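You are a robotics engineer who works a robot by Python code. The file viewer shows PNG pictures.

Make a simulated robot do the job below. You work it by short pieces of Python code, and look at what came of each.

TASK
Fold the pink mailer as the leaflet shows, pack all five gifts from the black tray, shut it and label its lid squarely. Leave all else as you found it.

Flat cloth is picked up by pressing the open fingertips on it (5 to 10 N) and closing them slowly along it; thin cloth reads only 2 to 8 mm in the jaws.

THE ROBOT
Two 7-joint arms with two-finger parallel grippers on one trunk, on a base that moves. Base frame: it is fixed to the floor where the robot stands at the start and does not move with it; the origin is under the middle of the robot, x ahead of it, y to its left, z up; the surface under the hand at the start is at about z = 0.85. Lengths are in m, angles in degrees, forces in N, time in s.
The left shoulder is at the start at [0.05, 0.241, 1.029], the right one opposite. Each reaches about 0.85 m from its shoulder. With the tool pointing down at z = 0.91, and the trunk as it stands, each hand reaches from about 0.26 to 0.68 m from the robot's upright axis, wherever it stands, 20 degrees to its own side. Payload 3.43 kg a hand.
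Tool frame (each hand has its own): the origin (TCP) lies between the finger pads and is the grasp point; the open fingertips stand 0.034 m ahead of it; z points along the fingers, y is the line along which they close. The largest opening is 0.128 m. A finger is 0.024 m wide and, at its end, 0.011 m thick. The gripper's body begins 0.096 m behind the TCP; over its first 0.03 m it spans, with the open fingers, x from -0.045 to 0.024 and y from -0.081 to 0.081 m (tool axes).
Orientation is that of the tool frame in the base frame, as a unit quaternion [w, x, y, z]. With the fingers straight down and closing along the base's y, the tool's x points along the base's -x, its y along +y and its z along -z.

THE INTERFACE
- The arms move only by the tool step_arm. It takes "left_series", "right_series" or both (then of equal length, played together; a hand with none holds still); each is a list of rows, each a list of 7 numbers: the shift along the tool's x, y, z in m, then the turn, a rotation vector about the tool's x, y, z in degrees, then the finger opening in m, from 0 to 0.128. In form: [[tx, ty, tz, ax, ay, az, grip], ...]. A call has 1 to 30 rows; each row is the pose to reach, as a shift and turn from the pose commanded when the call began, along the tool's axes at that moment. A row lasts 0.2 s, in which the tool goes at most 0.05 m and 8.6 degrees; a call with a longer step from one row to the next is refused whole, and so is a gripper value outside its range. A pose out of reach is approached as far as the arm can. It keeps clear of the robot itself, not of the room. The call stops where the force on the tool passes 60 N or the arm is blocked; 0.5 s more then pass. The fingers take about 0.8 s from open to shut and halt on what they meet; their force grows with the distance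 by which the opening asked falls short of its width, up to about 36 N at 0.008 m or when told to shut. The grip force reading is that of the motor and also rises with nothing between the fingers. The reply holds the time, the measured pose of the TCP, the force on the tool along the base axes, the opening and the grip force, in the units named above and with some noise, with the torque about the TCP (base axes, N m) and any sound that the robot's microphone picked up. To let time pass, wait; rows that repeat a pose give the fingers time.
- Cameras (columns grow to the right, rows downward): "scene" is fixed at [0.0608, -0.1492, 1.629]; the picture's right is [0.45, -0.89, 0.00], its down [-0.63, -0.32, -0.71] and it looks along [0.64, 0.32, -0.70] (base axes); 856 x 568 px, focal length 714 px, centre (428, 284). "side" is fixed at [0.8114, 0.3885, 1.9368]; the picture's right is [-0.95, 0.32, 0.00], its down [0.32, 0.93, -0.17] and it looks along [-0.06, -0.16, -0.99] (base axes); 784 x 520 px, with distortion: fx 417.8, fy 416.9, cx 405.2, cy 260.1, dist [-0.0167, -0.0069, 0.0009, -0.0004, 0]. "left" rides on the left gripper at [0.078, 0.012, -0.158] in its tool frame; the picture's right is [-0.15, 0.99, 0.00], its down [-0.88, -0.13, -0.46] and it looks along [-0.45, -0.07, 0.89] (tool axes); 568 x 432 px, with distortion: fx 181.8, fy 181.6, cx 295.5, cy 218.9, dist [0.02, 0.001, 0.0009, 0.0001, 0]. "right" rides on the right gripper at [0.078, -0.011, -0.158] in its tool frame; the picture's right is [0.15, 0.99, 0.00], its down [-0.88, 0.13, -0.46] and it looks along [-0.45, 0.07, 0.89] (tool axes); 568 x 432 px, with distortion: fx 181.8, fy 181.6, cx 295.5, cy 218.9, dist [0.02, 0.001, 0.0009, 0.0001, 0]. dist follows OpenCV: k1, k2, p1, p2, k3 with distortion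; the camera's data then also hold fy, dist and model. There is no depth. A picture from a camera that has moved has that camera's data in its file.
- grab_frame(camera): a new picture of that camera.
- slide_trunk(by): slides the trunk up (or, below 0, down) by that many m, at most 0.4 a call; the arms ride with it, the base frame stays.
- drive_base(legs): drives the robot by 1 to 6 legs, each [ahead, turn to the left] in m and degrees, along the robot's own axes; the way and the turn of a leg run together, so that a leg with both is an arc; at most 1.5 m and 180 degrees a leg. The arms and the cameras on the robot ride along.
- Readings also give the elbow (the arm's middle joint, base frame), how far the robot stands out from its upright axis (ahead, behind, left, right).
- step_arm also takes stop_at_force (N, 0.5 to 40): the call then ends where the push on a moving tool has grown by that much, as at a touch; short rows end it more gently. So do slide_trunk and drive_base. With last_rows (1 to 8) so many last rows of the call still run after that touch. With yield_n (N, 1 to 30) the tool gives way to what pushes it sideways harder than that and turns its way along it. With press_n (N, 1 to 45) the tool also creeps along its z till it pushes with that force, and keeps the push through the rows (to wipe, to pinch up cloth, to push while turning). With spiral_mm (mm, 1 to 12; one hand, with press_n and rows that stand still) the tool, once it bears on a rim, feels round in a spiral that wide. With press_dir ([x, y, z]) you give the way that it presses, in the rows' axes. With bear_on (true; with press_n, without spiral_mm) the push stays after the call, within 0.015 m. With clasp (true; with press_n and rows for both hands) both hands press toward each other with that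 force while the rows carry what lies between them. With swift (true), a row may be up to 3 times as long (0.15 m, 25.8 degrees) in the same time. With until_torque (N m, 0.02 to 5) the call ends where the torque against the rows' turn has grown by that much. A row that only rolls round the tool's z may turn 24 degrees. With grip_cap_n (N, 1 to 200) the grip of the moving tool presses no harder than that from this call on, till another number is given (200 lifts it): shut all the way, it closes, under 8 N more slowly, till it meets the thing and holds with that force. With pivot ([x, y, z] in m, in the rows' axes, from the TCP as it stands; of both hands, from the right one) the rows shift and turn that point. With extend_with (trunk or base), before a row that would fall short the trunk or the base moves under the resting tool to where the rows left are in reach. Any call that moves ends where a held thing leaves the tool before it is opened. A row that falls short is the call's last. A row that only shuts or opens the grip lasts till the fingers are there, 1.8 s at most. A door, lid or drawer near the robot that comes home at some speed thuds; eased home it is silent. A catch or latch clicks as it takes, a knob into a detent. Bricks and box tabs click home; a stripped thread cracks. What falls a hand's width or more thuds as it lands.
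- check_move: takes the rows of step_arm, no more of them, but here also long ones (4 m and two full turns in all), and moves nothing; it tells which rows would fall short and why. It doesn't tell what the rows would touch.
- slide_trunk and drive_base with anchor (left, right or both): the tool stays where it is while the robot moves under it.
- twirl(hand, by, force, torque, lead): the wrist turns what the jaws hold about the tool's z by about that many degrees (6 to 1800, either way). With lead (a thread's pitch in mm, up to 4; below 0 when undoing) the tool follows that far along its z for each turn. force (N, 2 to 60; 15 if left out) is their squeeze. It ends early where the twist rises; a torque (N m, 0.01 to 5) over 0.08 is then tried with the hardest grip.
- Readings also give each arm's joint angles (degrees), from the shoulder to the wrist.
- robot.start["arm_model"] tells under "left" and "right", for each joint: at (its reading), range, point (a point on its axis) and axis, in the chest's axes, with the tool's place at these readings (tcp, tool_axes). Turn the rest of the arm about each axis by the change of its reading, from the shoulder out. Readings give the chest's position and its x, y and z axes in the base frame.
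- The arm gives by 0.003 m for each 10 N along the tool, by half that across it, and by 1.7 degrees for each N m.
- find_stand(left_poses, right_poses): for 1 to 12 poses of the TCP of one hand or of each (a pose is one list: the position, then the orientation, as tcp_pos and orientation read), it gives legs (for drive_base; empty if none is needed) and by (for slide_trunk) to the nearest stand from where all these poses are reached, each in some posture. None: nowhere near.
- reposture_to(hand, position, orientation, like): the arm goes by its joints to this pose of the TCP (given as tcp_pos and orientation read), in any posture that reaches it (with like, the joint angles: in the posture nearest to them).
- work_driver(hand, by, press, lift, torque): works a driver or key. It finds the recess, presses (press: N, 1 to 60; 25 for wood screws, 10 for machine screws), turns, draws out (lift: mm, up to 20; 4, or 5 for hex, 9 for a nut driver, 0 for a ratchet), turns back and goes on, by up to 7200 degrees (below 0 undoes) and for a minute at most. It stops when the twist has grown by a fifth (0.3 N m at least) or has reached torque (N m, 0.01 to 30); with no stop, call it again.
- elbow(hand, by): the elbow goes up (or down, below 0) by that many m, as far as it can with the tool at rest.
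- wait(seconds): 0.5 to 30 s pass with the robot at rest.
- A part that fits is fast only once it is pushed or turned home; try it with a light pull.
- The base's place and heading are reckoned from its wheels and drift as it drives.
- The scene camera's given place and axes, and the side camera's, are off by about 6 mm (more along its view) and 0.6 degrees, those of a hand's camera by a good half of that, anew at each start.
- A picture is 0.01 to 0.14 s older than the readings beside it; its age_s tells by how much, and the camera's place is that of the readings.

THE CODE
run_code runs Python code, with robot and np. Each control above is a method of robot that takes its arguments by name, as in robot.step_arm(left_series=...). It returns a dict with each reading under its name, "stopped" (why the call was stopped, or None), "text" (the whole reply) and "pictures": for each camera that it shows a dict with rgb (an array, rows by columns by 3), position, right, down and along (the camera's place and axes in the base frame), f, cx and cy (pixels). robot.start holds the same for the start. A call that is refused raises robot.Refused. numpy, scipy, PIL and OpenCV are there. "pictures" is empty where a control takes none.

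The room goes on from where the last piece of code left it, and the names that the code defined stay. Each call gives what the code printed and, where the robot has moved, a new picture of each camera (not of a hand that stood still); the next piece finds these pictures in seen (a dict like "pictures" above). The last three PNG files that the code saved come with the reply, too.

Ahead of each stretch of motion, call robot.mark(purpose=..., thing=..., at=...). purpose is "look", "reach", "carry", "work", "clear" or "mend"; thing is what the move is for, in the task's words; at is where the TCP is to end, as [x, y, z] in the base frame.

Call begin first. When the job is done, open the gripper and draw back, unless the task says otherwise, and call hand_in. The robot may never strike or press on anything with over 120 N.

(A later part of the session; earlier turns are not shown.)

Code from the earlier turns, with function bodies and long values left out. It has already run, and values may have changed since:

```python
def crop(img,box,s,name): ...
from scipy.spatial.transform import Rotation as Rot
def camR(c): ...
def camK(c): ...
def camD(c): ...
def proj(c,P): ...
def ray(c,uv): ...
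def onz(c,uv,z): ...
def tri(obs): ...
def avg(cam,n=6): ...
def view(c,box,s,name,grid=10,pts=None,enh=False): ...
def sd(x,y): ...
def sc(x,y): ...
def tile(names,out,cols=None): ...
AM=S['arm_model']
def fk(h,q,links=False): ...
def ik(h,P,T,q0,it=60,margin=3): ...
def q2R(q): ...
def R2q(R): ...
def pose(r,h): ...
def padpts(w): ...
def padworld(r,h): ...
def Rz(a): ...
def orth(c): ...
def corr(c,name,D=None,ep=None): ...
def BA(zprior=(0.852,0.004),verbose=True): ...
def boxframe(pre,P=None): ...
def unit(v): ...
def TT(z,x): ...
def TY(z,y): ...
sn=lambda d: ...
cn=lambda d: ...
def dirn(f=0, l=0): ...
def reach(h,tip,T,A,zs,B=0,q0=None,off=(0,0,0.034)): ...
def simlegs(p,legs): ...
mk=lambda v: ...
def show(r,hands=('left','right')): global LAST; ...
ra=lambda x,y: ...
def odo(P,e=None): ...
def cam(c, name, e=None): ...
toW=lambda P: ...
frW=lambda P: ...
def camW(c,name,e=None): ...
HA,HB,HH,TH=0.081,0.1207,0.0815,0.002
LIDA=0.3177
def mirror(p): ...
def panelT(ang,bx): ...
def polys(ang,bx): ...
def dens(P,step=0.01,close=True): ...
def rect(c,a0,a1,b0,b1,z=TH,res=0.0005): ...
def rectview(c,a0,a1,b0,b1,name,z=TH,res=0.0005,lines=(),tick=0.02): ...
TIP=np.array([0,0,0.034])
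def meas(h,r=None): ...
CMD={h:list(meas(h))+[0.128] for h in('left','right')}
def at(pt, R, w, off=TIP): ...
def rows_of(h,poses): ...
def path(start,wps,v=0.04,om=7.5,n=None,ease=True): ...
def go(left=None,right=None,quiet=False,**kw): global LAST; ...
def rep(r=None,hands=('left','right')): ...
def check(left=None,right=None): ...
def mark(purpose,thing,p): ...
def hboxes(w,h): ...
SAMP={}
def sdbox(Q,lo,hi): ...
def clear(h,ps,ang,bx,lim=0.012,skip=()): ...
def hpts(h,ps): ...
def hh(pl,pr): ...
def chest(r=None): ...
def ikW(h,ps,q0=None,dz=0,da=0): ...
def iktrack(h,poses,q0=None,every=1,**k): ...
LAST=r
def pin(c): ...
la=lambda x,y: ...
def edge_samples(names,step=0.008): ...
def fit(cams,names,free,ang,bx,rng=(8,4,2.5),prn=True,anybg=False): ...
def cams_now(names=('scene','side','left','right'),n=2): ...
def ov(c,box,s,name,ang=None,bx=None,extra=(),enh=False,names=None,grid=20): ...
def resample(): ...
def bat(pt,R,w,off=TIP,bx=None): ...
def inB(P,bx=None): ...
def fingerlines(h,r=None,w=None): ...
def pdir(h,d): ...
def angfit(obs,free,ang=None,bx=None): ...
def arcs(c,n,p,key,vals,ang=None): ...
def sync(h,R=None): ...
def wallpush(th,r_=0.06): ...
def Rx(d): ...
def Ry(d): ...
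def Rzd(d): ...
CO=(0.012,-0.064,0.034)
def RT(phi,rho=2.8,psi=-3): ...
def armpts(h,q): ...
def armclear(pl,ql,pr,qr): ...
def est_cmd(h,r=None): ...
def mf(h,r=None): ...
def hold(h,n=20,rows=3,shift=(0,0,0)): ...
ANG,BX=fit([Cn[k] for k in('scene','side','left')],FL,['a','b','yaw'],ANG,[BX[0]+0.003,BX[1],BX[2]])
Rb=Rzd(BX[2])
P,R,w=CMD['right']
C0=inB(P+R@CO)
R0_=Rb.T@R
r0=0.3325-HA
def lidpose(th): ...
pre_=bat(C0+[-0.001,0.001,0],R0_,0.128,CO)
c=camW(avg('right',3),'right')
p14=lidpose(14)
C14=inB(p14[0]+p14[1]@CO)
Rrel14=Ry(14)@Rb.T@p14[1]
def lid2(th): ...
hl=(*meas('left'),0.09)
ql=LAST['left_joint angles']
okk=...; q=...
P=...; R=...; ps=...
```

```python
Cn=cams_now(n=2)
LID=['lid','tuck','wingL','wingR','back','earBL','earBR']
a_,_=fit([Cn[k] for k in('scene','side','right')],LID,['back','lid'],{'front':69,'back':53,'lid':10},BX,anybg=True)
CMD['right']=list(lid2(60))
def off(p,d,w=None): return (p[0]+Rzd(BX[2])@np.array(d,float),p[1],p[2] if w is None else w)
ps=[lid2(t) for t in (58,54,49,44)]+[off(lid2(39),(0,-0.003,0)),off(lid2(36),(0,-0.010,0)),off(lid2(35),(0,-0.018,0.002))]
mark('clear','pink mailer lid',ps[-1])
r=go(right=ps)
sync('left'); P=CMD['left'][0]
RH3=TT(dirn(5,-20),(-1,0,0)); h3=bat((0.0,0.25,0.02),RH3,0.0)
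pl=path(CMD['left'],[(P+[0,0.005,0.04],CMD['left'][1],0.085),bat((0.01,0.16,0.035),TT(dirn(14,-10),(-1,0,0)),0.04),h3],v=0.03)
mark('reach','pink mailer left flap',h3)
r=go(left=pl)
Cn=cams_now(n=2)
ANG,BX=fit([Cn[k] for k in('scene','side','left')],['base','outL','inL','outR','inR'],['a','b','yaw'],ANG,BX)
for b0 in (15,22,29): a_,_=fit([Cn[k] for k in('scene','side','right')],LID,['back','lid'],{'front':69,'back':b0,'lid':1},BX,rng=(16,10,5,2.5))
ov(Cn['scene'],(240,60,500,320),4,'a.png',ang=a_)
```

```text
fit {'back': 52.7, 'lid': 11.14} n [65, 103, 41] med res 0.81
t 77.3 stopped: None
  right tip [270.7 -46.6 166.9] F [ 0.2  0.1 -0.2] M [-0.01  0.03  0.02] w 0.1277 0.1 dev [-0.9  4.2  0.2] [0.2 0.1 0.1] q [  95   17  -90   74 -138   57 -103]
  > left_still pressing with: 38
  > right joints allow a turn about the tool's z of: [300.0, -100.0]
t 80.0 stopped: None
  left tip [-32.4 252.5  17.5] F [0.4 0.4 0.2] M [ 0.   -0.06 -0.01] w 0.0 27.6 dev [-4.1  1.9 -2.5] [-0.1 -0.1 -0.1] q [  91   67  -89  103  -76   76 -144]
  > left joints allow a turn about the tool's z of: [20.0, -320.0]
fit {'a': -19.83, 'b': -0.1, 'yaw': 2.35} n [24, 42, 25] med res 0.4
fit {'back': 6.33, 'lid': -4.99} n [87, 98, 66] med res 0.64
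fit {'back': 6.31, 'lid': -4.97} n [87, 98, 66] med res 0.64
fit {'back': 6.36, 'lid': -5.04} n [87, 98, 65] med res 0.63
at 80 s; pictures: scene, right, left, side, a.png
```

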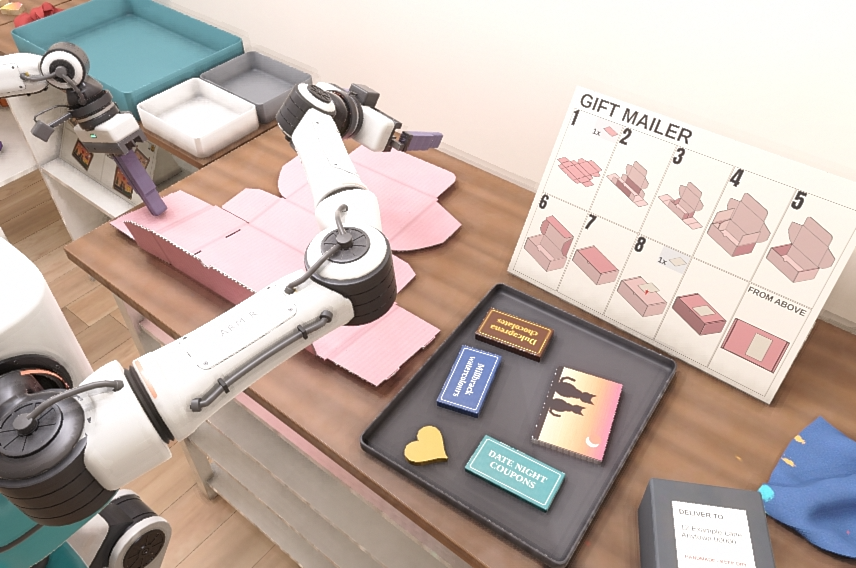

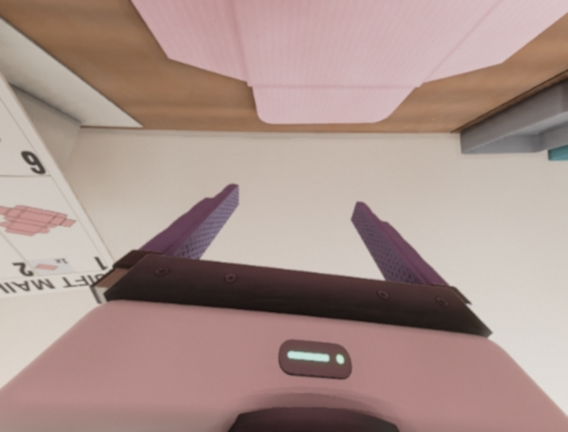

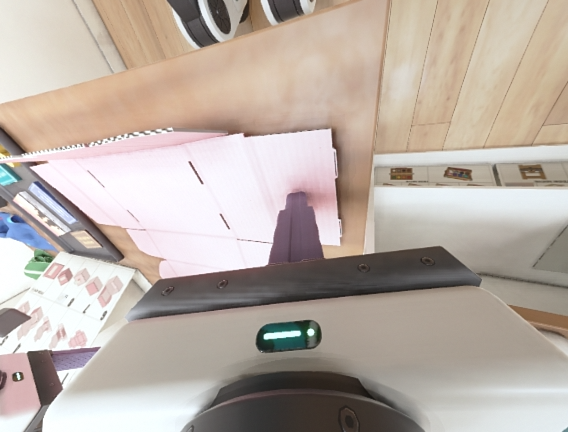

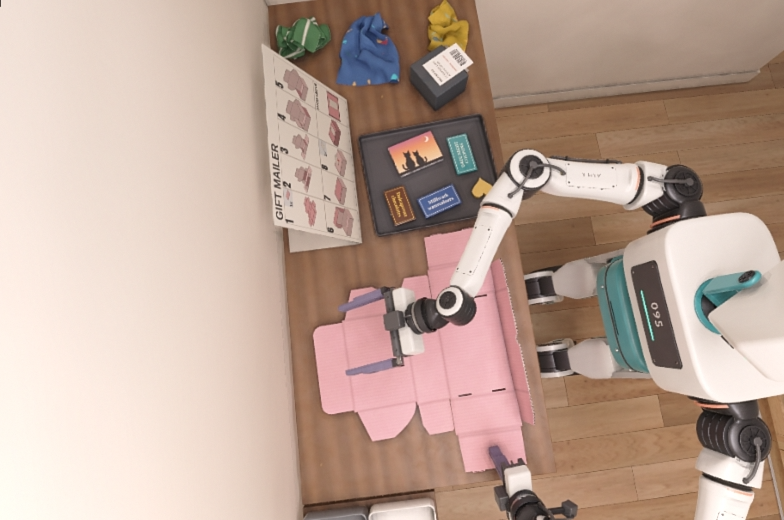

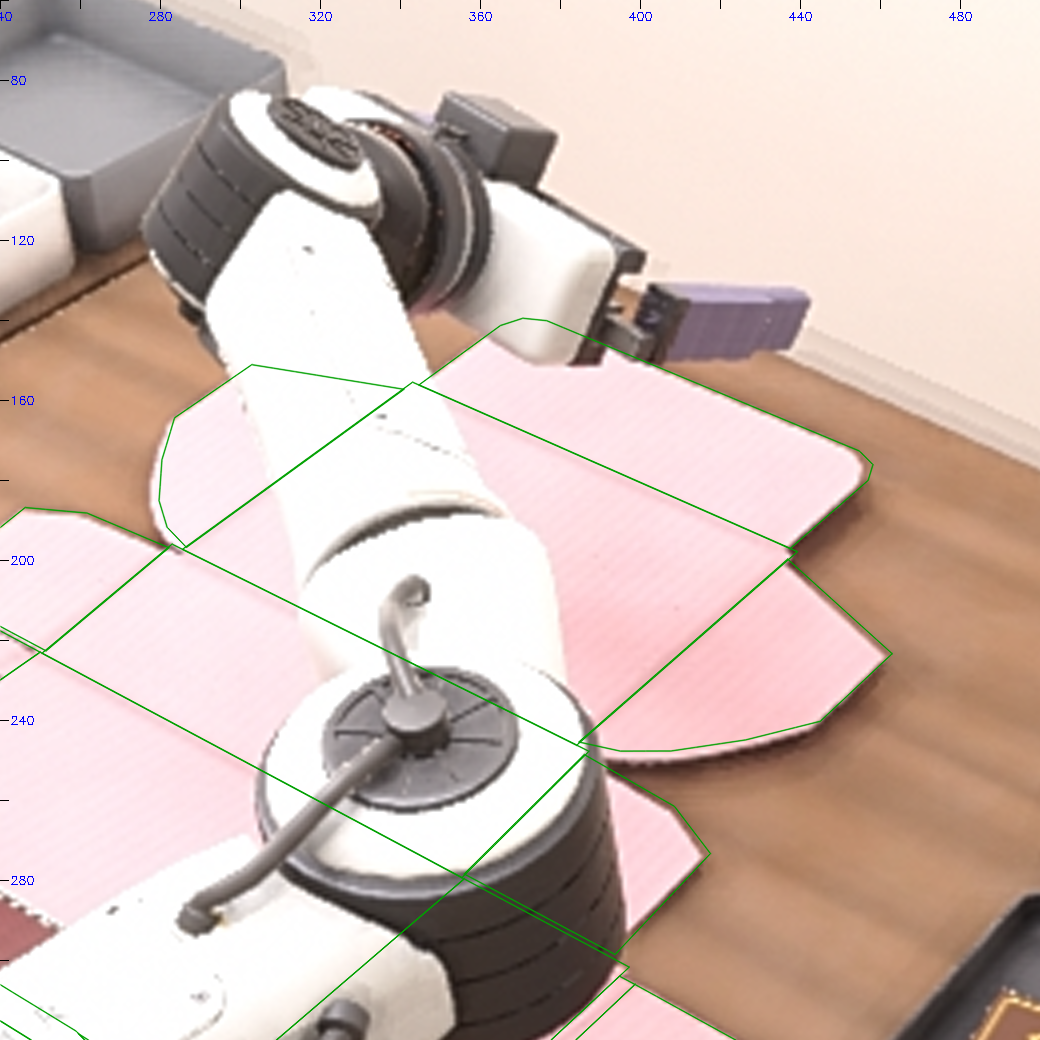

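```python
sync('left'); mark('work','pink mailer left flap',bat((0.0,0.25,0.002),RH3,0.0))
P,R,w=CMD['left']
go(left=path(CMD['left'],[(P+[0.006,0,-0.012],R,w)],v=0.005),quiet=True)
hold('left',32,7); rep(None,['left'])
Cn=cams_now(n=2)
ANG={'front':69}
ANG,BX=fit([Cn[k] for k in('scene','side','left')],['base','outL','inL','outR','inR'],['a','b','yaw'],ANG,BX)
for b0 in (8,15,22): a_,_=fit([Cn[k] for k in('scene','side','right')],LID,['back','lid'],{'front':69,'back':b0,'lid':0},BX,rng=(16,10,5,2.5))
ov(Cn['scene'],(100,90,500,400),3,'a.png',ang=a_)
```

```text
t 82.9 stopped: None
  left tip [-25.6 252.9   3.5] F [-6.4  3.5 32.5] M [ 0.    0.35 -0.03] w 0.0 27.7 dev [0. 0. 0.] [-0.2 -0.3  0.1] q [  91   66  -92  102  -76   73 -146]
  > left_mean force: [-3.68, 4.01, 23.21]
  > left_still pressing with: 32
  > right_mean force: [0.04, 0.15, -0.17]
  > left joints allow a turn about the tool's z of: [20.0, -320.0]
fit {'a': -20.94, 'b': 1.19, 'yaw': 2.21} n [51, 43, 45] med res 0.36
fit {'back': 12.51, 'lid': -3.07} n [75, 99, 44] med res 0.34
fit {'back': 12.51, 'lid': -3.07} n [75, 99, 44] med res 0.34
fit {'back': 12.51, 'lid': -3.07} n [75, 99, 44] med res 0.34
at 83 s; pictures: scene, left, side, a.png
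```

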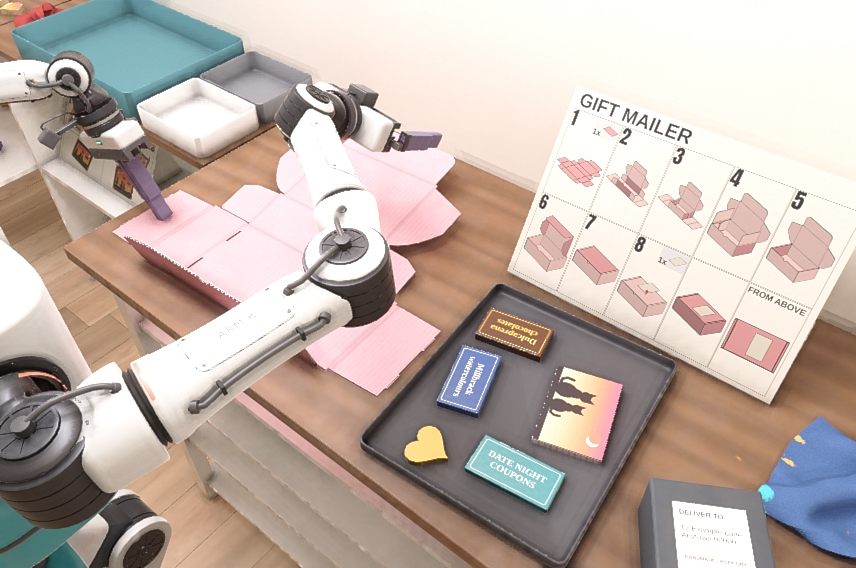

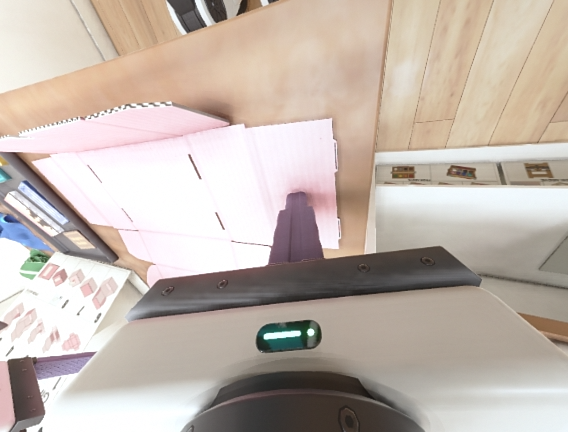

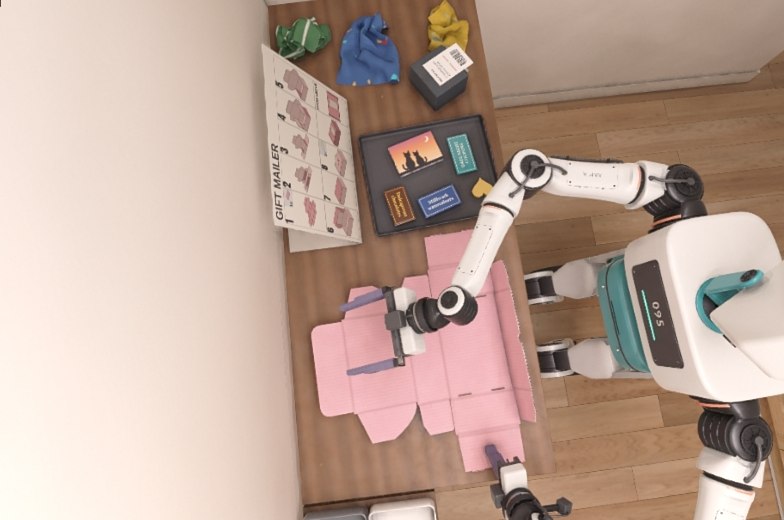

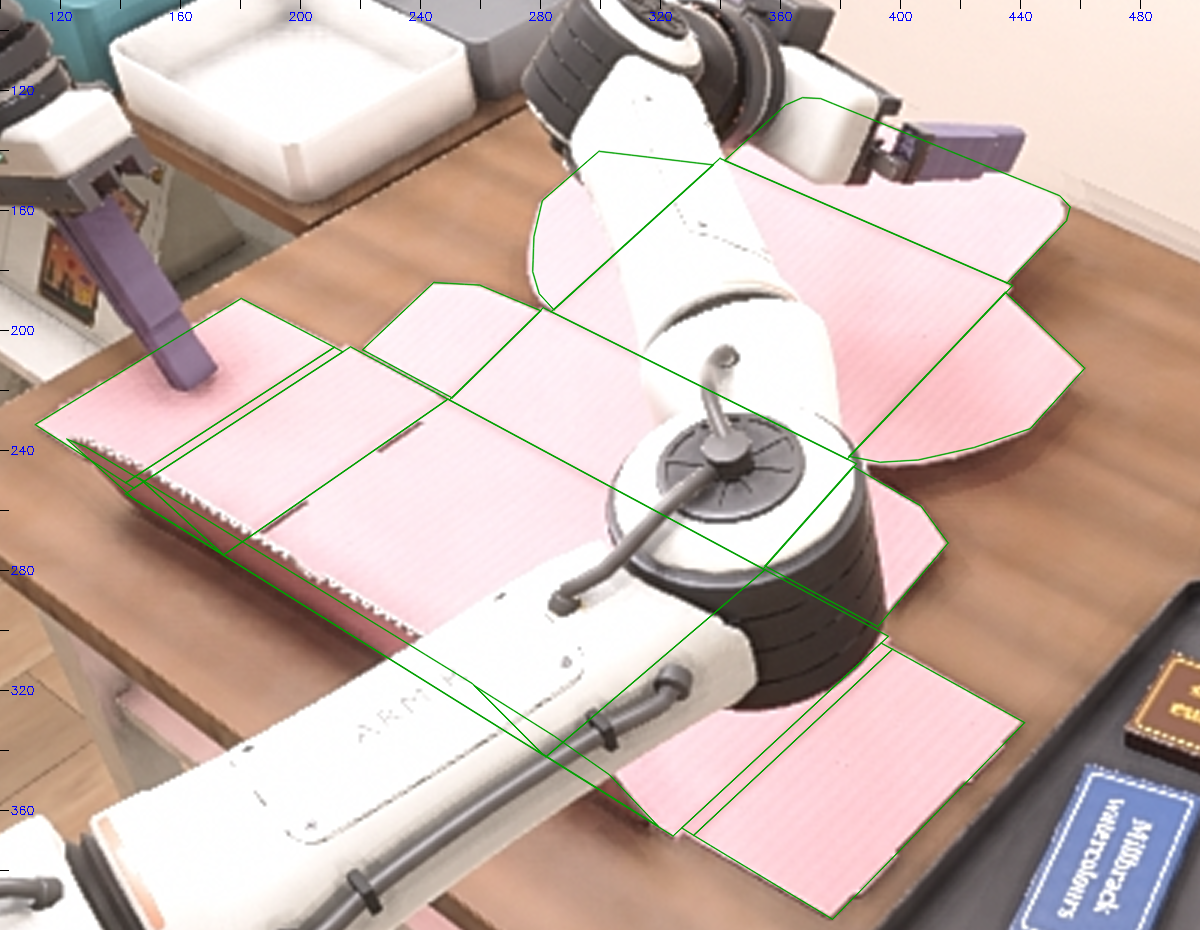

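```python
ANG=dict(a_); ANG['front']=67.5
def fdist(h,ps,ang,bx,names,parts=('tip+','tip-','fin+','fin-')):
    P,R,w=ps; T=panelT(ang,bx); B=hboxes(w,h); d=9
    for n in names:
        Q=(SAMP[n]@T[n][0].T+T[n][1]-P)@R
        for k in parts: d=min(d,sdbox(Q,*B[k]).min())
    return d-TH/2
def contact(h,ang,panel,flat,Rbx,w,names,start=-0.07,off=TIP):
    T=panelT(ang,BX)[panel]; p=T[0]@np.r_[flat,0]+T[1]; n=T[0][:,2]; R=Rzd(BX[2])@Rbx; s=start
    for i in range(60):
        d=fdist(h,at(p+n*s,R,w,off),ang,BX,names)
        if abs(d)<1e-4: break
        s+=d
    return at(p+n*s,R,w,off),s
def lowest(h,p): return round(1e3*hpts(h,p)[:,2].min())
KEY=[ # back, lid, tip a_flat, tip b, tool axis, x hint
(12.5,-3,0.368,-0.098,(0.74,0.44,-0.51),(-0.5,0,-0.8)),
(25,0,0.366,-0.094,(0.74,0.56,-0.36),(-0.5,0,-0.8)),
(40,5,0.358,-0.090,(0.62,0.75,-0.22),(-0.5,0,-0.8)),
(55,10,0.350,-0.087,(0.30,0.93,-0.20),(-0.5,0,-0.8)),
(70,10,0.340,-0.085,(0.02,0.97,-0.22),(-0.6,0,-0.8)),
(85,9,0.315,-0.085,(-0.20,0.94,-0.28),(-0.7,0,-0.7)),
(100,7,0.26,-0.085,(-0.22,0.90,-0.36),(-0.85,0,-0.5)),
(115,5,0.215,-0.085,(-0.15,0.86,-0.46),(-1,0,-0.25)),
(130,5,0.20,-0.085,(-0.08,0.80,-0.6),(-1,0,-0.1)),
(146,9,0.195,-0.085,(0,0.72,-0.69),(-1,0,0)),
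]
hl=(*meas('left'),0.0); ql=LAST['left_joint angles']; q=LAST['right_joint angles']; KP=[]
for bk,ld,af,bt,z,x in KEY:
    an={'front':67.5,'back':bk,'lid':ld}
    p,s=contact('right',an,'tuck' if af>LIDA else 'lid',(af,bt),TT(z,x),0,['tuck','lid']); KP.append(p)
    q,e,er,el=ikW('right',p,q); print(bk,round(s*1e3),'ik',round(e*1e3),q.round(),el.round(2),'low',lowest('right',p),clear('right',p,an,BX),clear('left',hl,an,BX,skip=('inL',)))
```

```text
12.5 -55 ik 3 [  74.    2.  -58.   16.  -87.   30. -169.] [-0.14 -0.26  0.18] low -14 [('wingR', 'fin+', -8.6), ('wingR', 'fin-', -4.1), ('wingR', 'body', -1.3), ('lid', 'fin+', 0.1), ('tuck', 'fin+', 0.3), ('wingR', 'cam', 3.7)] []
25 -51 ik 1 [  70.   12.  -50.   36.  -89.   33. -169.] [-0.14 -0.31  0.17] low 38 [('tuck', 'fin+', 0.1), ('wingR', 'fin+', 1.8), ('lid', 'fin+', 4.2), ('wingR', 'body', 5.5), ('wingR', 'fin-', 7.4)] []
40 -42 ik 0 [  66.   16.  -30.   48.  -89.   50. -169.] [-0.16 -0.33  0.15] low 96 [('tuck', 'fin+', 0.1), ('lid', 'fin+', 10.5), ('tuck', 'tip+', 11.0)] []
55 -30 ik 1 [  73.   13.  -15.   40.  -87.   80. -169.] [-0.14 -0.33  0.19] low 156 [('tuck', 'fin+', 0.0), ('tuck', 'tip+', 7.0)] []
70 -17 ik 0 [  76.   13.  -11.   39.  -86.   98. -169.] [-0.14 -0.32  0.2 ] low 188 [('tuck', 'tip+', 0.1), ('tuck', 'fin+', 1.3), ('tuck', 'tip-', 9.4), ('tuck', 'fin-', 11.3)] []
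85 -16 ik 0 [  75.   12.  -11.   42.  -83.  110. -169.] [-0.14 -0.32  0.2 ] low 193 [('lid', 'tip+', 0.0), ('tuck', 'tip+', 0.1), ('lid', 'tip-', 6.3), ('tuck', 'fin+', 6.3), ('lid', 'fin+', 8.8), ('wingR', 'tip+', 10.2)] []
100 -13 ik 0 [  63.   18.  -17.   62.  -78.  107. -169.] [-0.16 -0.35  0.14] low 146 [('lid', 'tip+', 0.0), ('lid', 'tip-', 1.2), ('lid', 'fin+', 6.7), ('wingR', 'fin+', 6.7), ('wingR', 'tip+', 7.3), ('wingR', 'tip-', 8.8)] []
115 -14 ik 0 [  60.   32.  -37.   76.  -67.   91. -161.] [-0.19 -0.42  0.14] low 112 [('lid', 'tip-', 0.1), ('lid', 'tip+', 3.0), ('wingR', 'tip-', 6.8), ('wingR', 'fin-', 8.5), ('wingR', 'tip+', 11.2), ('lid', 'fin-', 11.5)] []
130 -12 ik 0 [  62.   41.  -46.   89.  -68.   82. -146.] [-0.21 -0.45  0.15] low 90 [('lid', 'tip-', 0.0), ('lid', 'tip+', 4.0), ('wingR', 'tip-', 7.6), ('wingR', 'fin-', 8.1), ('lid', 'fin-', 11.0)] []
146 -11 ik 0 [  64.   47.  -55.  101.  -73.   74. -134.] [-0.23 -0.48  0.17] low 62 [('lid', 'tip-', 0.1), ('lid', 'tip+', 5.0), ('wingR', 'tip-', 10.8), ('wingR', 'fin-', 11.9)] []
at 83 s; pictures: none, as the robot has not moved
```

```python
def contact_b(h,ang,panel,af,s,Rbx,w,names,b0=-0.17,sg=1,off=TIP):
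    T=panelT(ang,BX)[panel]; n=T[0][:,2]; R=Rzd(BX[2])@Rbx; b=b0
    for i in range(80):
        p=at(T[0]@np.array([af,b,0])+T[1]+n*s,R,w,off); d=fdist(h,p,ang,BX,names)
        if abs(d)<1e-4: break
        b+=sg*d
    return p,b
K0=[(12.5,-3,0.370,-0.013,(0.76,0.36,-0.54),(-0.6,0.35,-0.7)),
(24,0,0.368,-0.016,(0.77,0.50,-0.40),(-0.5,0.3,-0.8)),
(38,5,0.360,-0.018,(0.66,0.70,-0.27),(-0.5,0.2,-0.8)),
(53,10,0.350,-0.018,(0.36,0.90,-0.24),(-0.6,0.1,-0.8))]
q=LAST['right_joint angles']; KP=[]; AN=[]
for bk,ld,af,s,z,x in K0:
    an={'front':67.5,'back':bk,'lid':ld}
    p,b=contact_b('right',an,'tuck',af,s,TT(z,x),0,['tuck']); KP.append(p); AN.append(an)
    q,e,er,el=ikW('right',p,q); print(bk,round(b*1e3),'ik',round(e*1e3),q.round(),el.round(2),'low',lowest('right',p),clear('right',p,an,BX))
K1=[(70,10,0.340,-0.087,(0.05,0.96,-0.26),(-0.75,0,-0.65)),
(85,9,0.315,-0.085,(-0.18,0.93,-0.32),(-0.85,0,-0.5)),
(100,7,0.26,-0.085,(-0.22,0.89,-0.40),(-0.95,0,-0.3)),
(115,5,0.215,-0.085,(-0.15,0.86,-0.48),(-1,0,-0.15)),
(130,5,0.20,-0.085,(-0.08,0.80,-0.6),(-1,0,-0.05)),
(146,9,0.195,-0.085,(0,0.72,-0.69),(-1,0,0))]
for bk,ld,af,bt,z,x in K1:
    an={'front':67.5,'back':bk,'lid':ld}
    p,s=contact('right',an,'tuck' if af>LIDA else 'lid',(af,bt),TT(z,x),0,['tuck','lid']); KP.append(p); AN.append(an)
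    q,e,er,el=ikW('right',p,q); print(bk,round(s*1e3),'ik',round(e*1e3),q.round(),el.round(2),'low',lowest('right',p),clear('right',p,an,BX)[:3])
sync('right')
e0=off(KP[0],(0,-0.012,-0.001))
app=path(CMD['right'],[off(KP[0],(-0.015,-0.035,0.05),0.0),e0],v=0.025)
print([clear('right',p,ANG,BX)[:1] for p in app])
r_=robot.check_move(right_series=rows_of('right',[app[len(app)//2],e0]+KP)); print(r_['text'])
```

```text
12.5 -116 ik 0 [  81.   12.  -83.   34.  -91.   29. -154.] [-0.13 -0.3   0.21] low 26 [('tuck', 'tip+', 0.1), ('tuck', 'fin+', 5.7), ('tuck', 'tip-', 11.1)]
24 -113 ik 0 [  78.   22.  -73.   49.  -89.   27. -167.] [-0.15 -0.36  0.2 ] low 77 [('tuck', 'tip+', 0.1), ('tuck', 'fin+', 6.9), ('tuck', 'tip-', 11.0)]
38 -108 ik 0 [  67.   23.  -40.   58.  -89.   45. -169.] [-0.16 -0.37  0.16] low 118 [('tuck', 'tip+', 0.1), ('tuck', 'fin+', 10.9), ('tuck', 'tip-', 11.0)]
53 -104 ik 0 [  70.   17.  -18.   50.  -88.   77. -169.] [-0.15 -0.35  0.17] low 167 [('tuck', 'tip+', 0.1), ('tuck', 'tip-', 10.7)]
70 -19 ik 0 [  76.   14.  -14.   42.  -85.   96. -169.] [-0.14 -0.33  0.2 ] low 205 [('tuck', 'tip+', 0.1), ('tuck', 'fin+', 2.2), ('tuck', 'tip-', 8.0)]
85 -15 ik 0 [  75.   15.  -17.   45.  -79.  108. -169.] [-0.14 -0.33  0.2 ] low 197 [('tuck', 'tip+', 0.0), ('lid', 'tip+', 0.4), ('lid', 'tip-', 3.9)]
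100 -12 ik 0 [  69.   27.  -37.   62.  -63.   98. -167.] [-0.17 -0.39  0.17] low 151 [('lid', 'tip-', 0.0), ('lid', 'tip+', 0.2), ('wingR', 'tip-', 6.8)]
115 -13 ik 0 [  62.   34.  -41.   76.  -64.   89. -156.] [-0.19 -0.42  0.15] low 116 [('lid', 'tip-', 0.1), ('lid', 'tip+', 2.4), ('wingR', 'tip-', 6.0)]
130 -13 ik 0 [  62.   41.  -48.   89.  -67.   82. -144.] [-0.21 -0.45  0.16] low 90 [('lid', 'tip-', 0.0), ('lid', 'tip+', 4.7), ('wingR', 'tip-', 8.2)]
146 -11 ik 0 [  64.   47.  -55.  101.  -73.   74. -134.] [-0.23 -0.48  0.17] low 62 [('lid', 'tip-', 0.1), ('lid', 'tip+', 5.0), ('wingR', 'tip-', 10.8)]
[[], [], [], [], [], [], [], [], [('tuck', 'tip+', 11.8)], [('tuck', 'tip+', 11.0)]]
right hand would fall short: row 5, 6, 7, 8, 9 (row 5: joint 7 at its end (1 is at the shoulder); short by 0.06 m and 12.0 degrees; another posture of the arm reaches the last pose; with extend_with the robot looks for a place from which the rows are in reach)
at 83 s; pictures: scene, side
```

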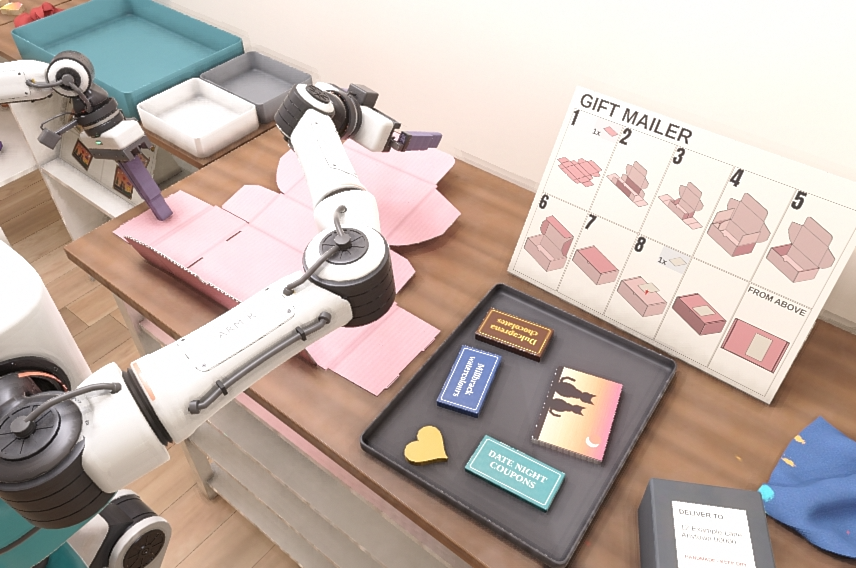

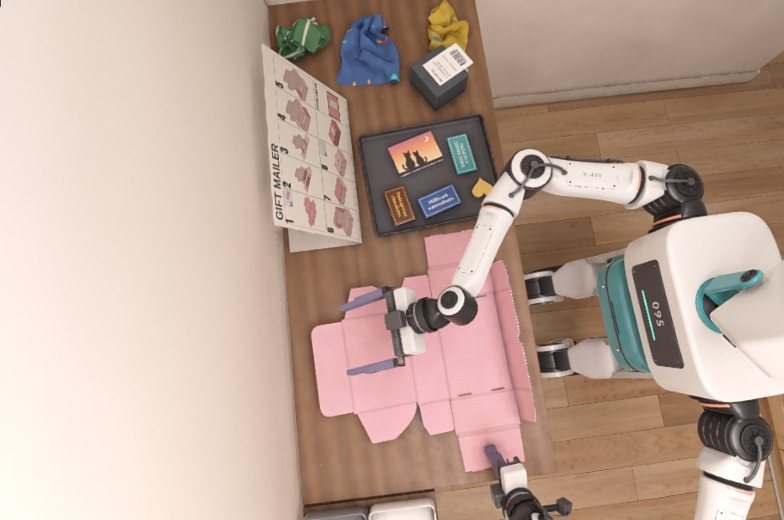

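```python
def ik(h,P,T,q0,it=80,margin=3,q3=-85):
    q=np.array(q0,float); rg=np.array(AM[h]['range']); lo=rg[:,0]+margin; hi=rg[:,1]-margin; mid=rg.mean(1); sp=(rg[:,1]-rg[:,0])/2
    for k in range(it):
        p,R,pts,axs=fk(h,q,True)
        e=np.r_[P-p,0.3*Rot.from_matrix(T@R.T).as_rotvec()]
        J=np.vstack([np.cross(axs,p-pts).T,0.3*axs.T])
        Jp=J.T@np.linalg.inv(J@J.T+1e-4*np.eye(6))
        g=-((q-mid)/sp)**15*0.2; g[2]+=np.radians(q3-q[2])*0.3
        dq=np.degrees(Jp@e+(np.eye(7)-Jp@J)@g*(k<it-10)); dq*=min(1,15/max(1e-9,abs(dq).max()))
        q=np.clip(q+dq,lo,hi)
    p,R=fk(h,q)
    return q,np.linalg.norm(P-p),np.degrees(np.linalg.norm(Rot.from_matrix(T@R.T).as_rotvec()))
K0=[(12.5,-3,0.370,-0.013,(0.76,0.36,-0.54),(-0.6,0.5,-0.55)),
(24,0,0.368,-0.016,(0.76,0.50,-0.42),(-0.6,0.65,-0.35)),
(38,5,0.360,-0.018,(0.64,0.69,-0.33),(-0.75,0.6,-0.15)),
(53,10,0.350,-0.018,(0.38,0.87,-0.31),(-0.9,0.4,0.05))]
K1=[(70,10,0.340,-0.090,(0.08,0.94,-0.33),(-1,0.1,0.15)),
(85,9,0.315,-0.085,(-0.15,0.91,-0.38),(-1,0,0.2)),
(100,7,0.26,-0.085,(-0.18,0.87,-0.45),(-1,0,0.2)),
(115,5,0.215,-0.085,(-0.12,0.85,-0.52),(-1,0,0.15)),
(130,5,0.20,-0.085,(-0.06,0.79,-0.61),(-1,0,0.08)),
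(146,9,0.195,-0.085,(0,0.72,-0.69),(-1,0,0))]
q=LAST['right_joint angles']; KP=[]; AN=[]
for bk,ld,af,s,z,x in K0:
    an={'front':67.5,'back':bk,'lid':ld}
    p,b=contact_b('right',an,'tuck',af,s,TT(z,x),0,['tuck']); KP.append(p); AN.append(an)
    q,e,er,el=ikW('right',p,q); print(bk,round(b*1e3),'ik',round(e*1e3),q.round(),el.round(2),'low',lowest('right',p),clear('right',p,an,BX))
for bk,ld,af,bt,z,x in K1:
    an={'front':67.5,'back':bk,'lid':ld}
    p,s=contact('right',an,'tuck' if af>LIDA else 'lid',(af,bt),TT(z,x),0,['tuck','lid']); KP.append(p); AN.append(an)
    q,e,er,el=ikW('right',p,q); print(bk,round(s*1e3),'ik',round(e*1e3),q.round(),el.round(2),'low',lowest('right',p),clear('right',p,an,BX)[:4])
e0=off(KP[0],(0,-0.012,-0.001))
app=path(CMD['right'],[off(KP[0],(-0.015,-0.035,0.05),0.0),e0],v=0.025)
r_=robot.check_move(right_series=rows_of('right',[app[len(app)//2],e0]+KP)); print(r_['text'])
```

```text
12.5 -118 ik 0 [  81.   12.  -85.   34.  -89.   28. -142.] [-0.13 -0.31  0.21] low 26 [('tuck', 'tip+', 0.1), ('tuck', 'fin+', 8.7), ('tuck', 'tip-', 10.5)]
24 -118 ik 0 [  84.   23.  -85.   48.  -76.   25. -136.] [-0.14 -0.36  0.23] low 80 [('tuck', 'tip+', 0.0), ('tuck', 'tip-', 9.3)]
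38 -115 ik 0 [  87.   31.  -83.   55.  -50.   33. -149.] [-0.16 -0.4   0.25] low 135 [('tuck', 'tip+', 0.1), ('tuck', 'tip-', 7.4)]
53 -110 ik 0 [  92.   34.  -82.   52.  -33.   55. -154.] [-0.17 -0.42  0.27] low 185 [('tuck', 'tip+', 0.1), ('tuck', 'tip-', 4.3)]
70 -16 ik 0 [  95.   31.  -82.   47.  -27.   75. -155.] [-0.16 -0.4   0.29] low 212 [('tuck', 'tip+', 0.0), ('tuck', 'tip-', 0.4), ('tuck', 'fin+', 1.0), ('tuck', 'fin-', 6.7)]
85 -14 ik 0 [  95.   31.  -83.   49.  -27.   87. -153.] [-0.16 -0.4   0.29] low 205 [('lid', 'tip-', 0.0), ('tuck', 'tip-', 1.5), ('lid', 'tip+', 1.8), ('tuck', 'tip+', 2.0)]
100 -14 ik 0 [  91.   38.  -83.   65.  -31.   81. -152.] [-0.18 -0.44  0.26] low 160 [('lid', 'tip-', 0.0), ('lid', 'tip+', 4.3), ('wingR', 'fin-', 5.5), ('wingR', 'tip-', 5.7)]
115 -14 ik 0 [  86.   45.  -83.   79.  -38.   71. -151.] [-0.2  -0.47  0.25] low 116 [('lid', 'tip-', 0.0), ('lid', 'tip+', 4.8), ('wingR', 'fin-', 6.0), ('wingR', 'tip-', 6.9)]
130 -14 ik 0 [  86.   49.  -84.   90.  -47.   65. -147.] [-0.22 -0.48  0.25] low 90 [('lid', 'tip-', 0.1), ('lid', 'tip+', 5.4), ('wingR', 'fin-', 8.3), ('wingR', 'tip-', 9.0)]
146 -11 ik 0 [  85.   53.  -84.  101.  -58.   60. -141.] [-0.23 -0.5   0.24] low 62 [('lid', 'tip-', 0.1), ('lid', 'tip+', 5.0), ('wingR', 'tip-', 10.8), ('wingR', 'fin-', 11.9)]
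every row is in reach
at 83 s; pictures: scene, side
```

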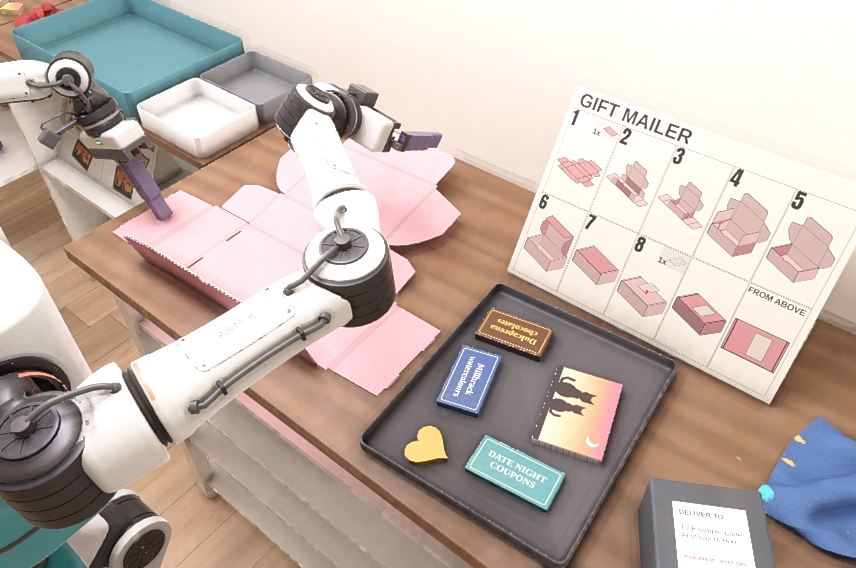

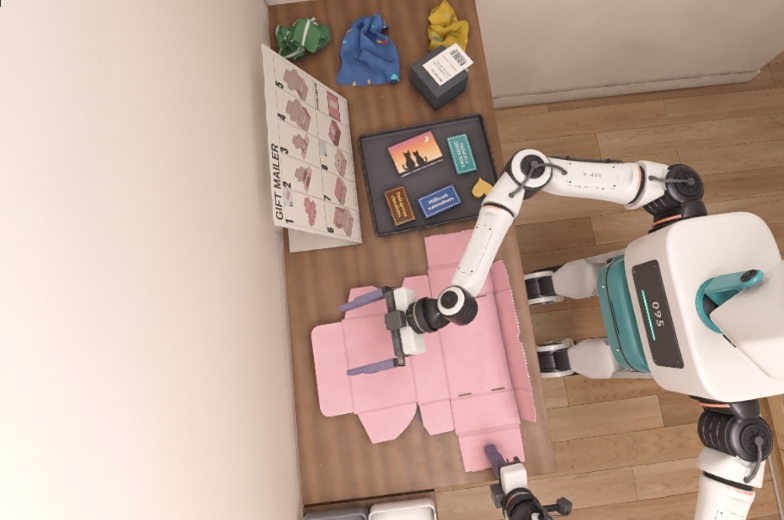

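```python
def overlap(h,p,an,panel='tuck'):
    T=panelT(an,BX)[panel]; Q=np.array([[x,y,0.034] for x in(-.012,.012) for y in(-.009,.009)])@p[1].T+p[0]
    return round(1e3*(((Q-T[1])@T[0])[:,1].max()+0.109),1)
K0=[(12.5,-3,0.378,-0.023,(0.75,0.42,-0.51),(-0.6,0.5,-0.55)),
(24,0,0.374,-0.024,(0.74,0.54,-0.40),(-0.6,0.65,-0.35)),
(38,5,0.368,-0.024,(0.62,0.71,-0.32),(-0.75,0.6,-0.15)),
(53,10,0.355,-0.023,(0.38,0.87,-0.31),(-0.9,0.4,0.05))]
q=LAST['right_joint angles']
for i,(bk,ld,af,s,z,x) in enumerate(K0):
    an=AN[i]; p,b=contact_b('right',an,'tuck',af,s,TT(z,x),0,['tuck']); KP[i]=p
    q,e,er,el=ikW('right',p,q); print(bk,round(b*1e3),'ov',overlap('right',p,an),'ik',round(e*1e3),q.round(),'low',lowest('right',p),clear('right',p,an,BX))
print([overlap('right',KP[i],AN[i]) for i in(4,5)])
e0=off(KP[0],(0,-0.014,-0.001))
app=path(CMD['right'],[off(KP[0],(-0.012,-0.040,0.05),0.0),e0],v=0.025)
print([clear('right',p,ANG,BX)[:1] for p in app[-6:]])
mark('reach','pink mailer lid',KP[0])
r=go(right=app+[off(KP[0],(0,-0.006,-0.0005)),KP[0],KP[0]])
Cn=cams_now(('scene','side','right'),n=2)
ov(Cn['scene'],(380,120,500,230),6,'t1.jpg',extra=fingerlines('right')); ov(Cn['right'],(200,120,420,260),3.5,'t2.jpg'); tile(['t1.jpg','t2.jpg'],'a.png')
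```

```text
12.5 -115 ov 7.0 ik 0 [  80.    5.  -81.   18.  -68.   29. -169.] low 18 [('tuck', 'fin+', 0.1), ('tuck', 'tip+', 3.7)]
24 -111 ov 11.0 ik 0 [  82.   19.  -83.   39.  -62.   27. -153.] low 72 [('tuck', 'tip+', 0.0), ('tuck', 'fin+', 4.5), ('tuck', 'tip-', 9.6), ('tuck', 'fin-', 10.0)]
38 -108 ov 11.1 ik 0 [  87.   27.  -81.   48.  -45.   37. -155.] low 134 [('tuck', 'tip+', 0.1), ('tuck', 'tip-', 7.6), ('tuck', 'fin+', 11.2)]
53 -101 ov 15.4 ik 0 [  92.   32.  -82.   49.  -33.   56. -154.] low 188 [('tuck', 'tip+', 0.1), ('tuck', 'tip-', 4.3), ('tuck', 'fin+', 9.4)]
[np.float64(23.4), np.float64(28.4)]
[[], [], [], [], [], [('tuck', 'fin+', 11.9)]]
t 86.1 stopped: None
  right tip [ 359.7 -101.    32.8] F [ 0.  -0.5  0.5] M [-0.    0.01  0.02] w 0.0 26.3 dev [-0.5 -1.9  1.3] [ 0.1  0.2 -0.2] q [  78    7  -68   22  -84   31 -164]
  > left_still pressing with: 32
  > right joints allow a turn about the tool's z of: [340.0, -10.0]
at 86 s; pictures: scene, right, side, a.png
```

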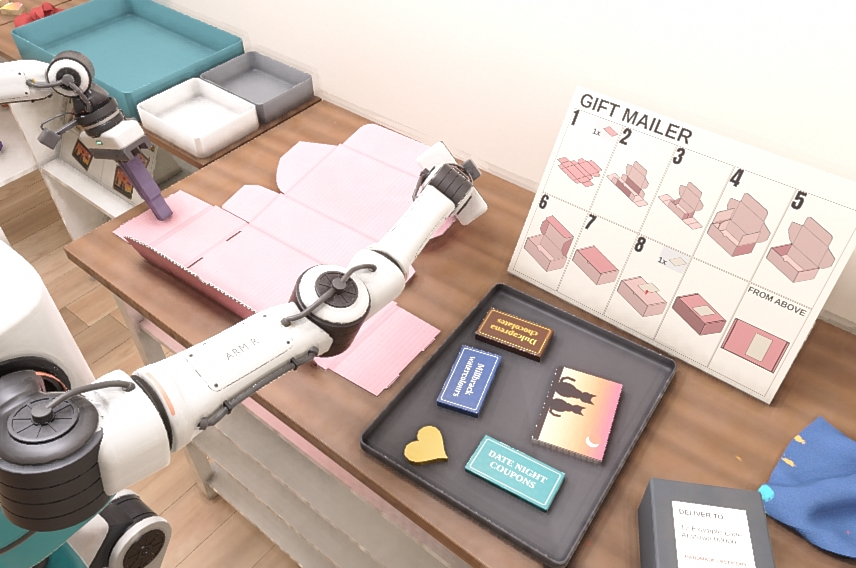

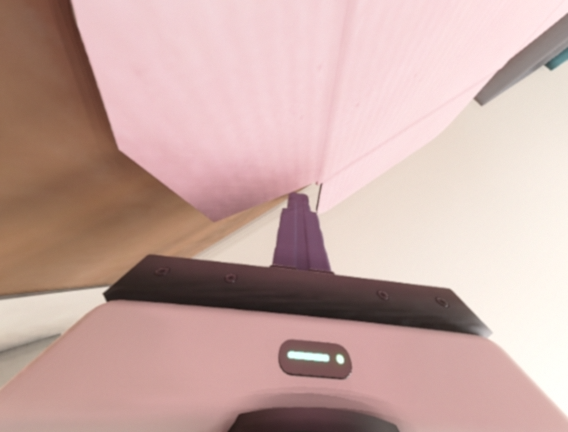

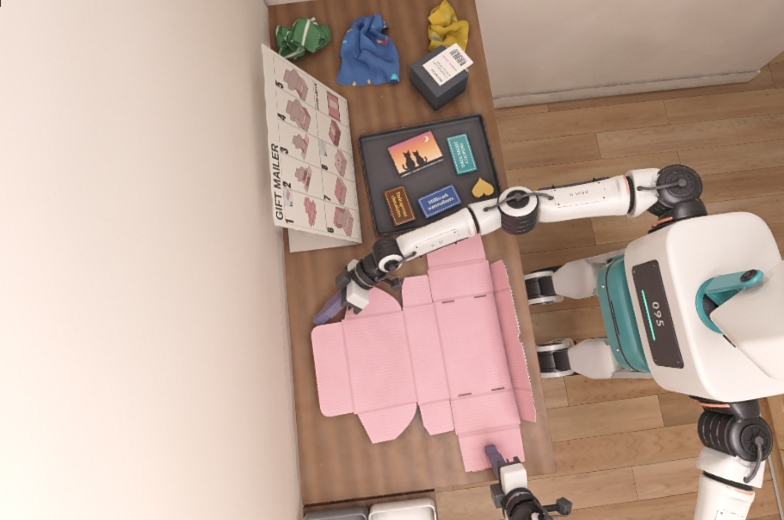

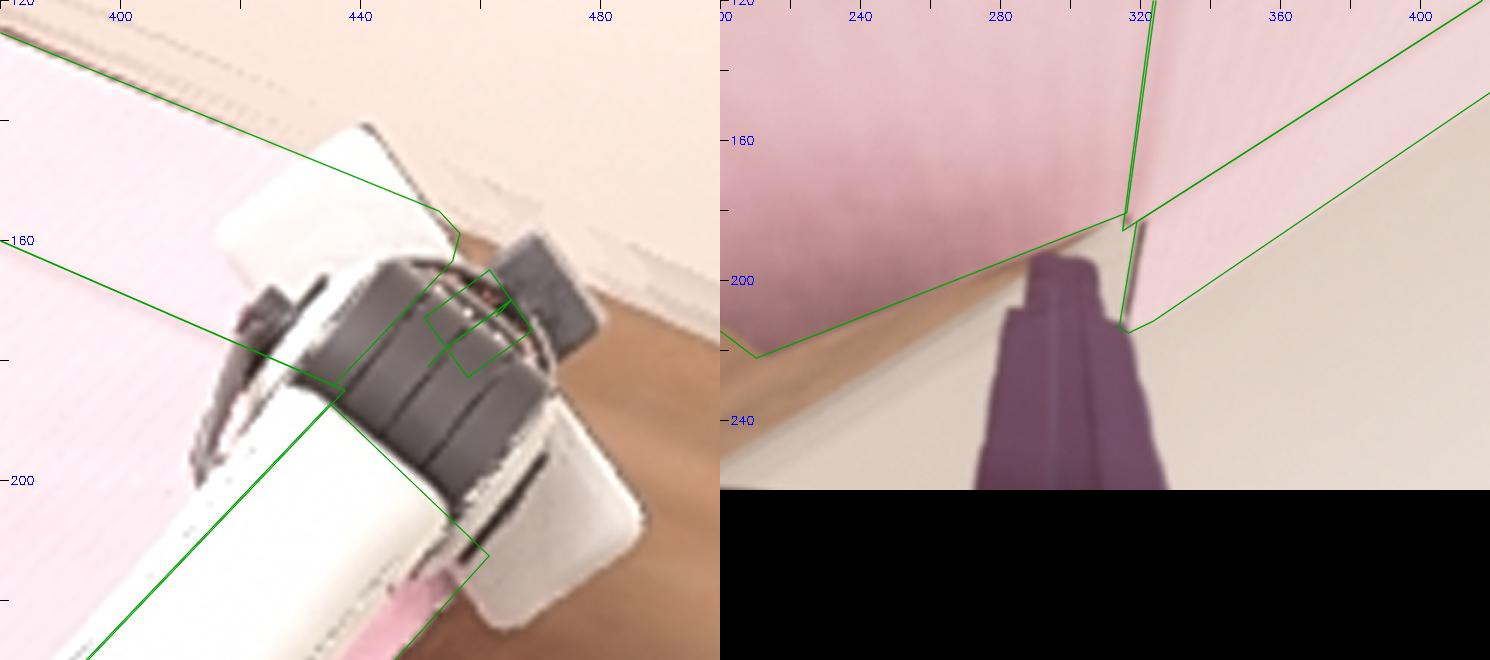

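```python
sync('right')
ks=[off(p,(0,0.003,0)) for p in KP[:5]]+[KP[5]]
ps=[off(KP[0],(0,0.002,0))]+path(off(KP[0],(0,0.002,0)),ks[1:],v=0.024,om=6)
mark('work','pink mailer back wall and lid',ps[-1])
r=go(right=ps+[ps[-1]]); print(len(ps),mf('right'),mf('left'))
Cn=cams_now(n=2)
ANG,BX=fit([Cn[k] for k in('scene','side','left')],['base','outL','inL','outR','inR'],['a','b','yaw'],ANG,BX)
a_,_=fit([Cn[k] for k in('scene','side')],LID,['back','lid'],{'front':67.5,'back':85,'lid':9},BX,rng=(12,8,4,2.5),anybg=True)
ov(Cn['scene'],(100,20,500,400),2.5,'a.png',ang=a_)
```

```text
t 90.5 stopped: None
  right tip [ 73.6 -78.9 234.7] F [1.3 0.3 0.7] M [ 0.04  0.02 -0.06] w 0.0 25.9 dev [-0.3  1.3 -0.8] [ 0.2  0.1 -0.2] q [  83   28  -52   50  -51   94 -144]
  > left_still pressing with: 32
  > right joints allow a turn about the tool's z of: [340.0, -30.0]
19 [1.27360326 0.26064294 0.7       ] [-5.60931627  4.46604646 30.3       ]
fit {'a': -21.11, 'b': 0.97, 'yaw': 2.16} n [27, 42, 44] med res 0.33
fit {'back': 86.32, 'lid': 7.46} n [108, 79] med res 0.67
at 91 s; pictures: scene, right, side, a.png
```

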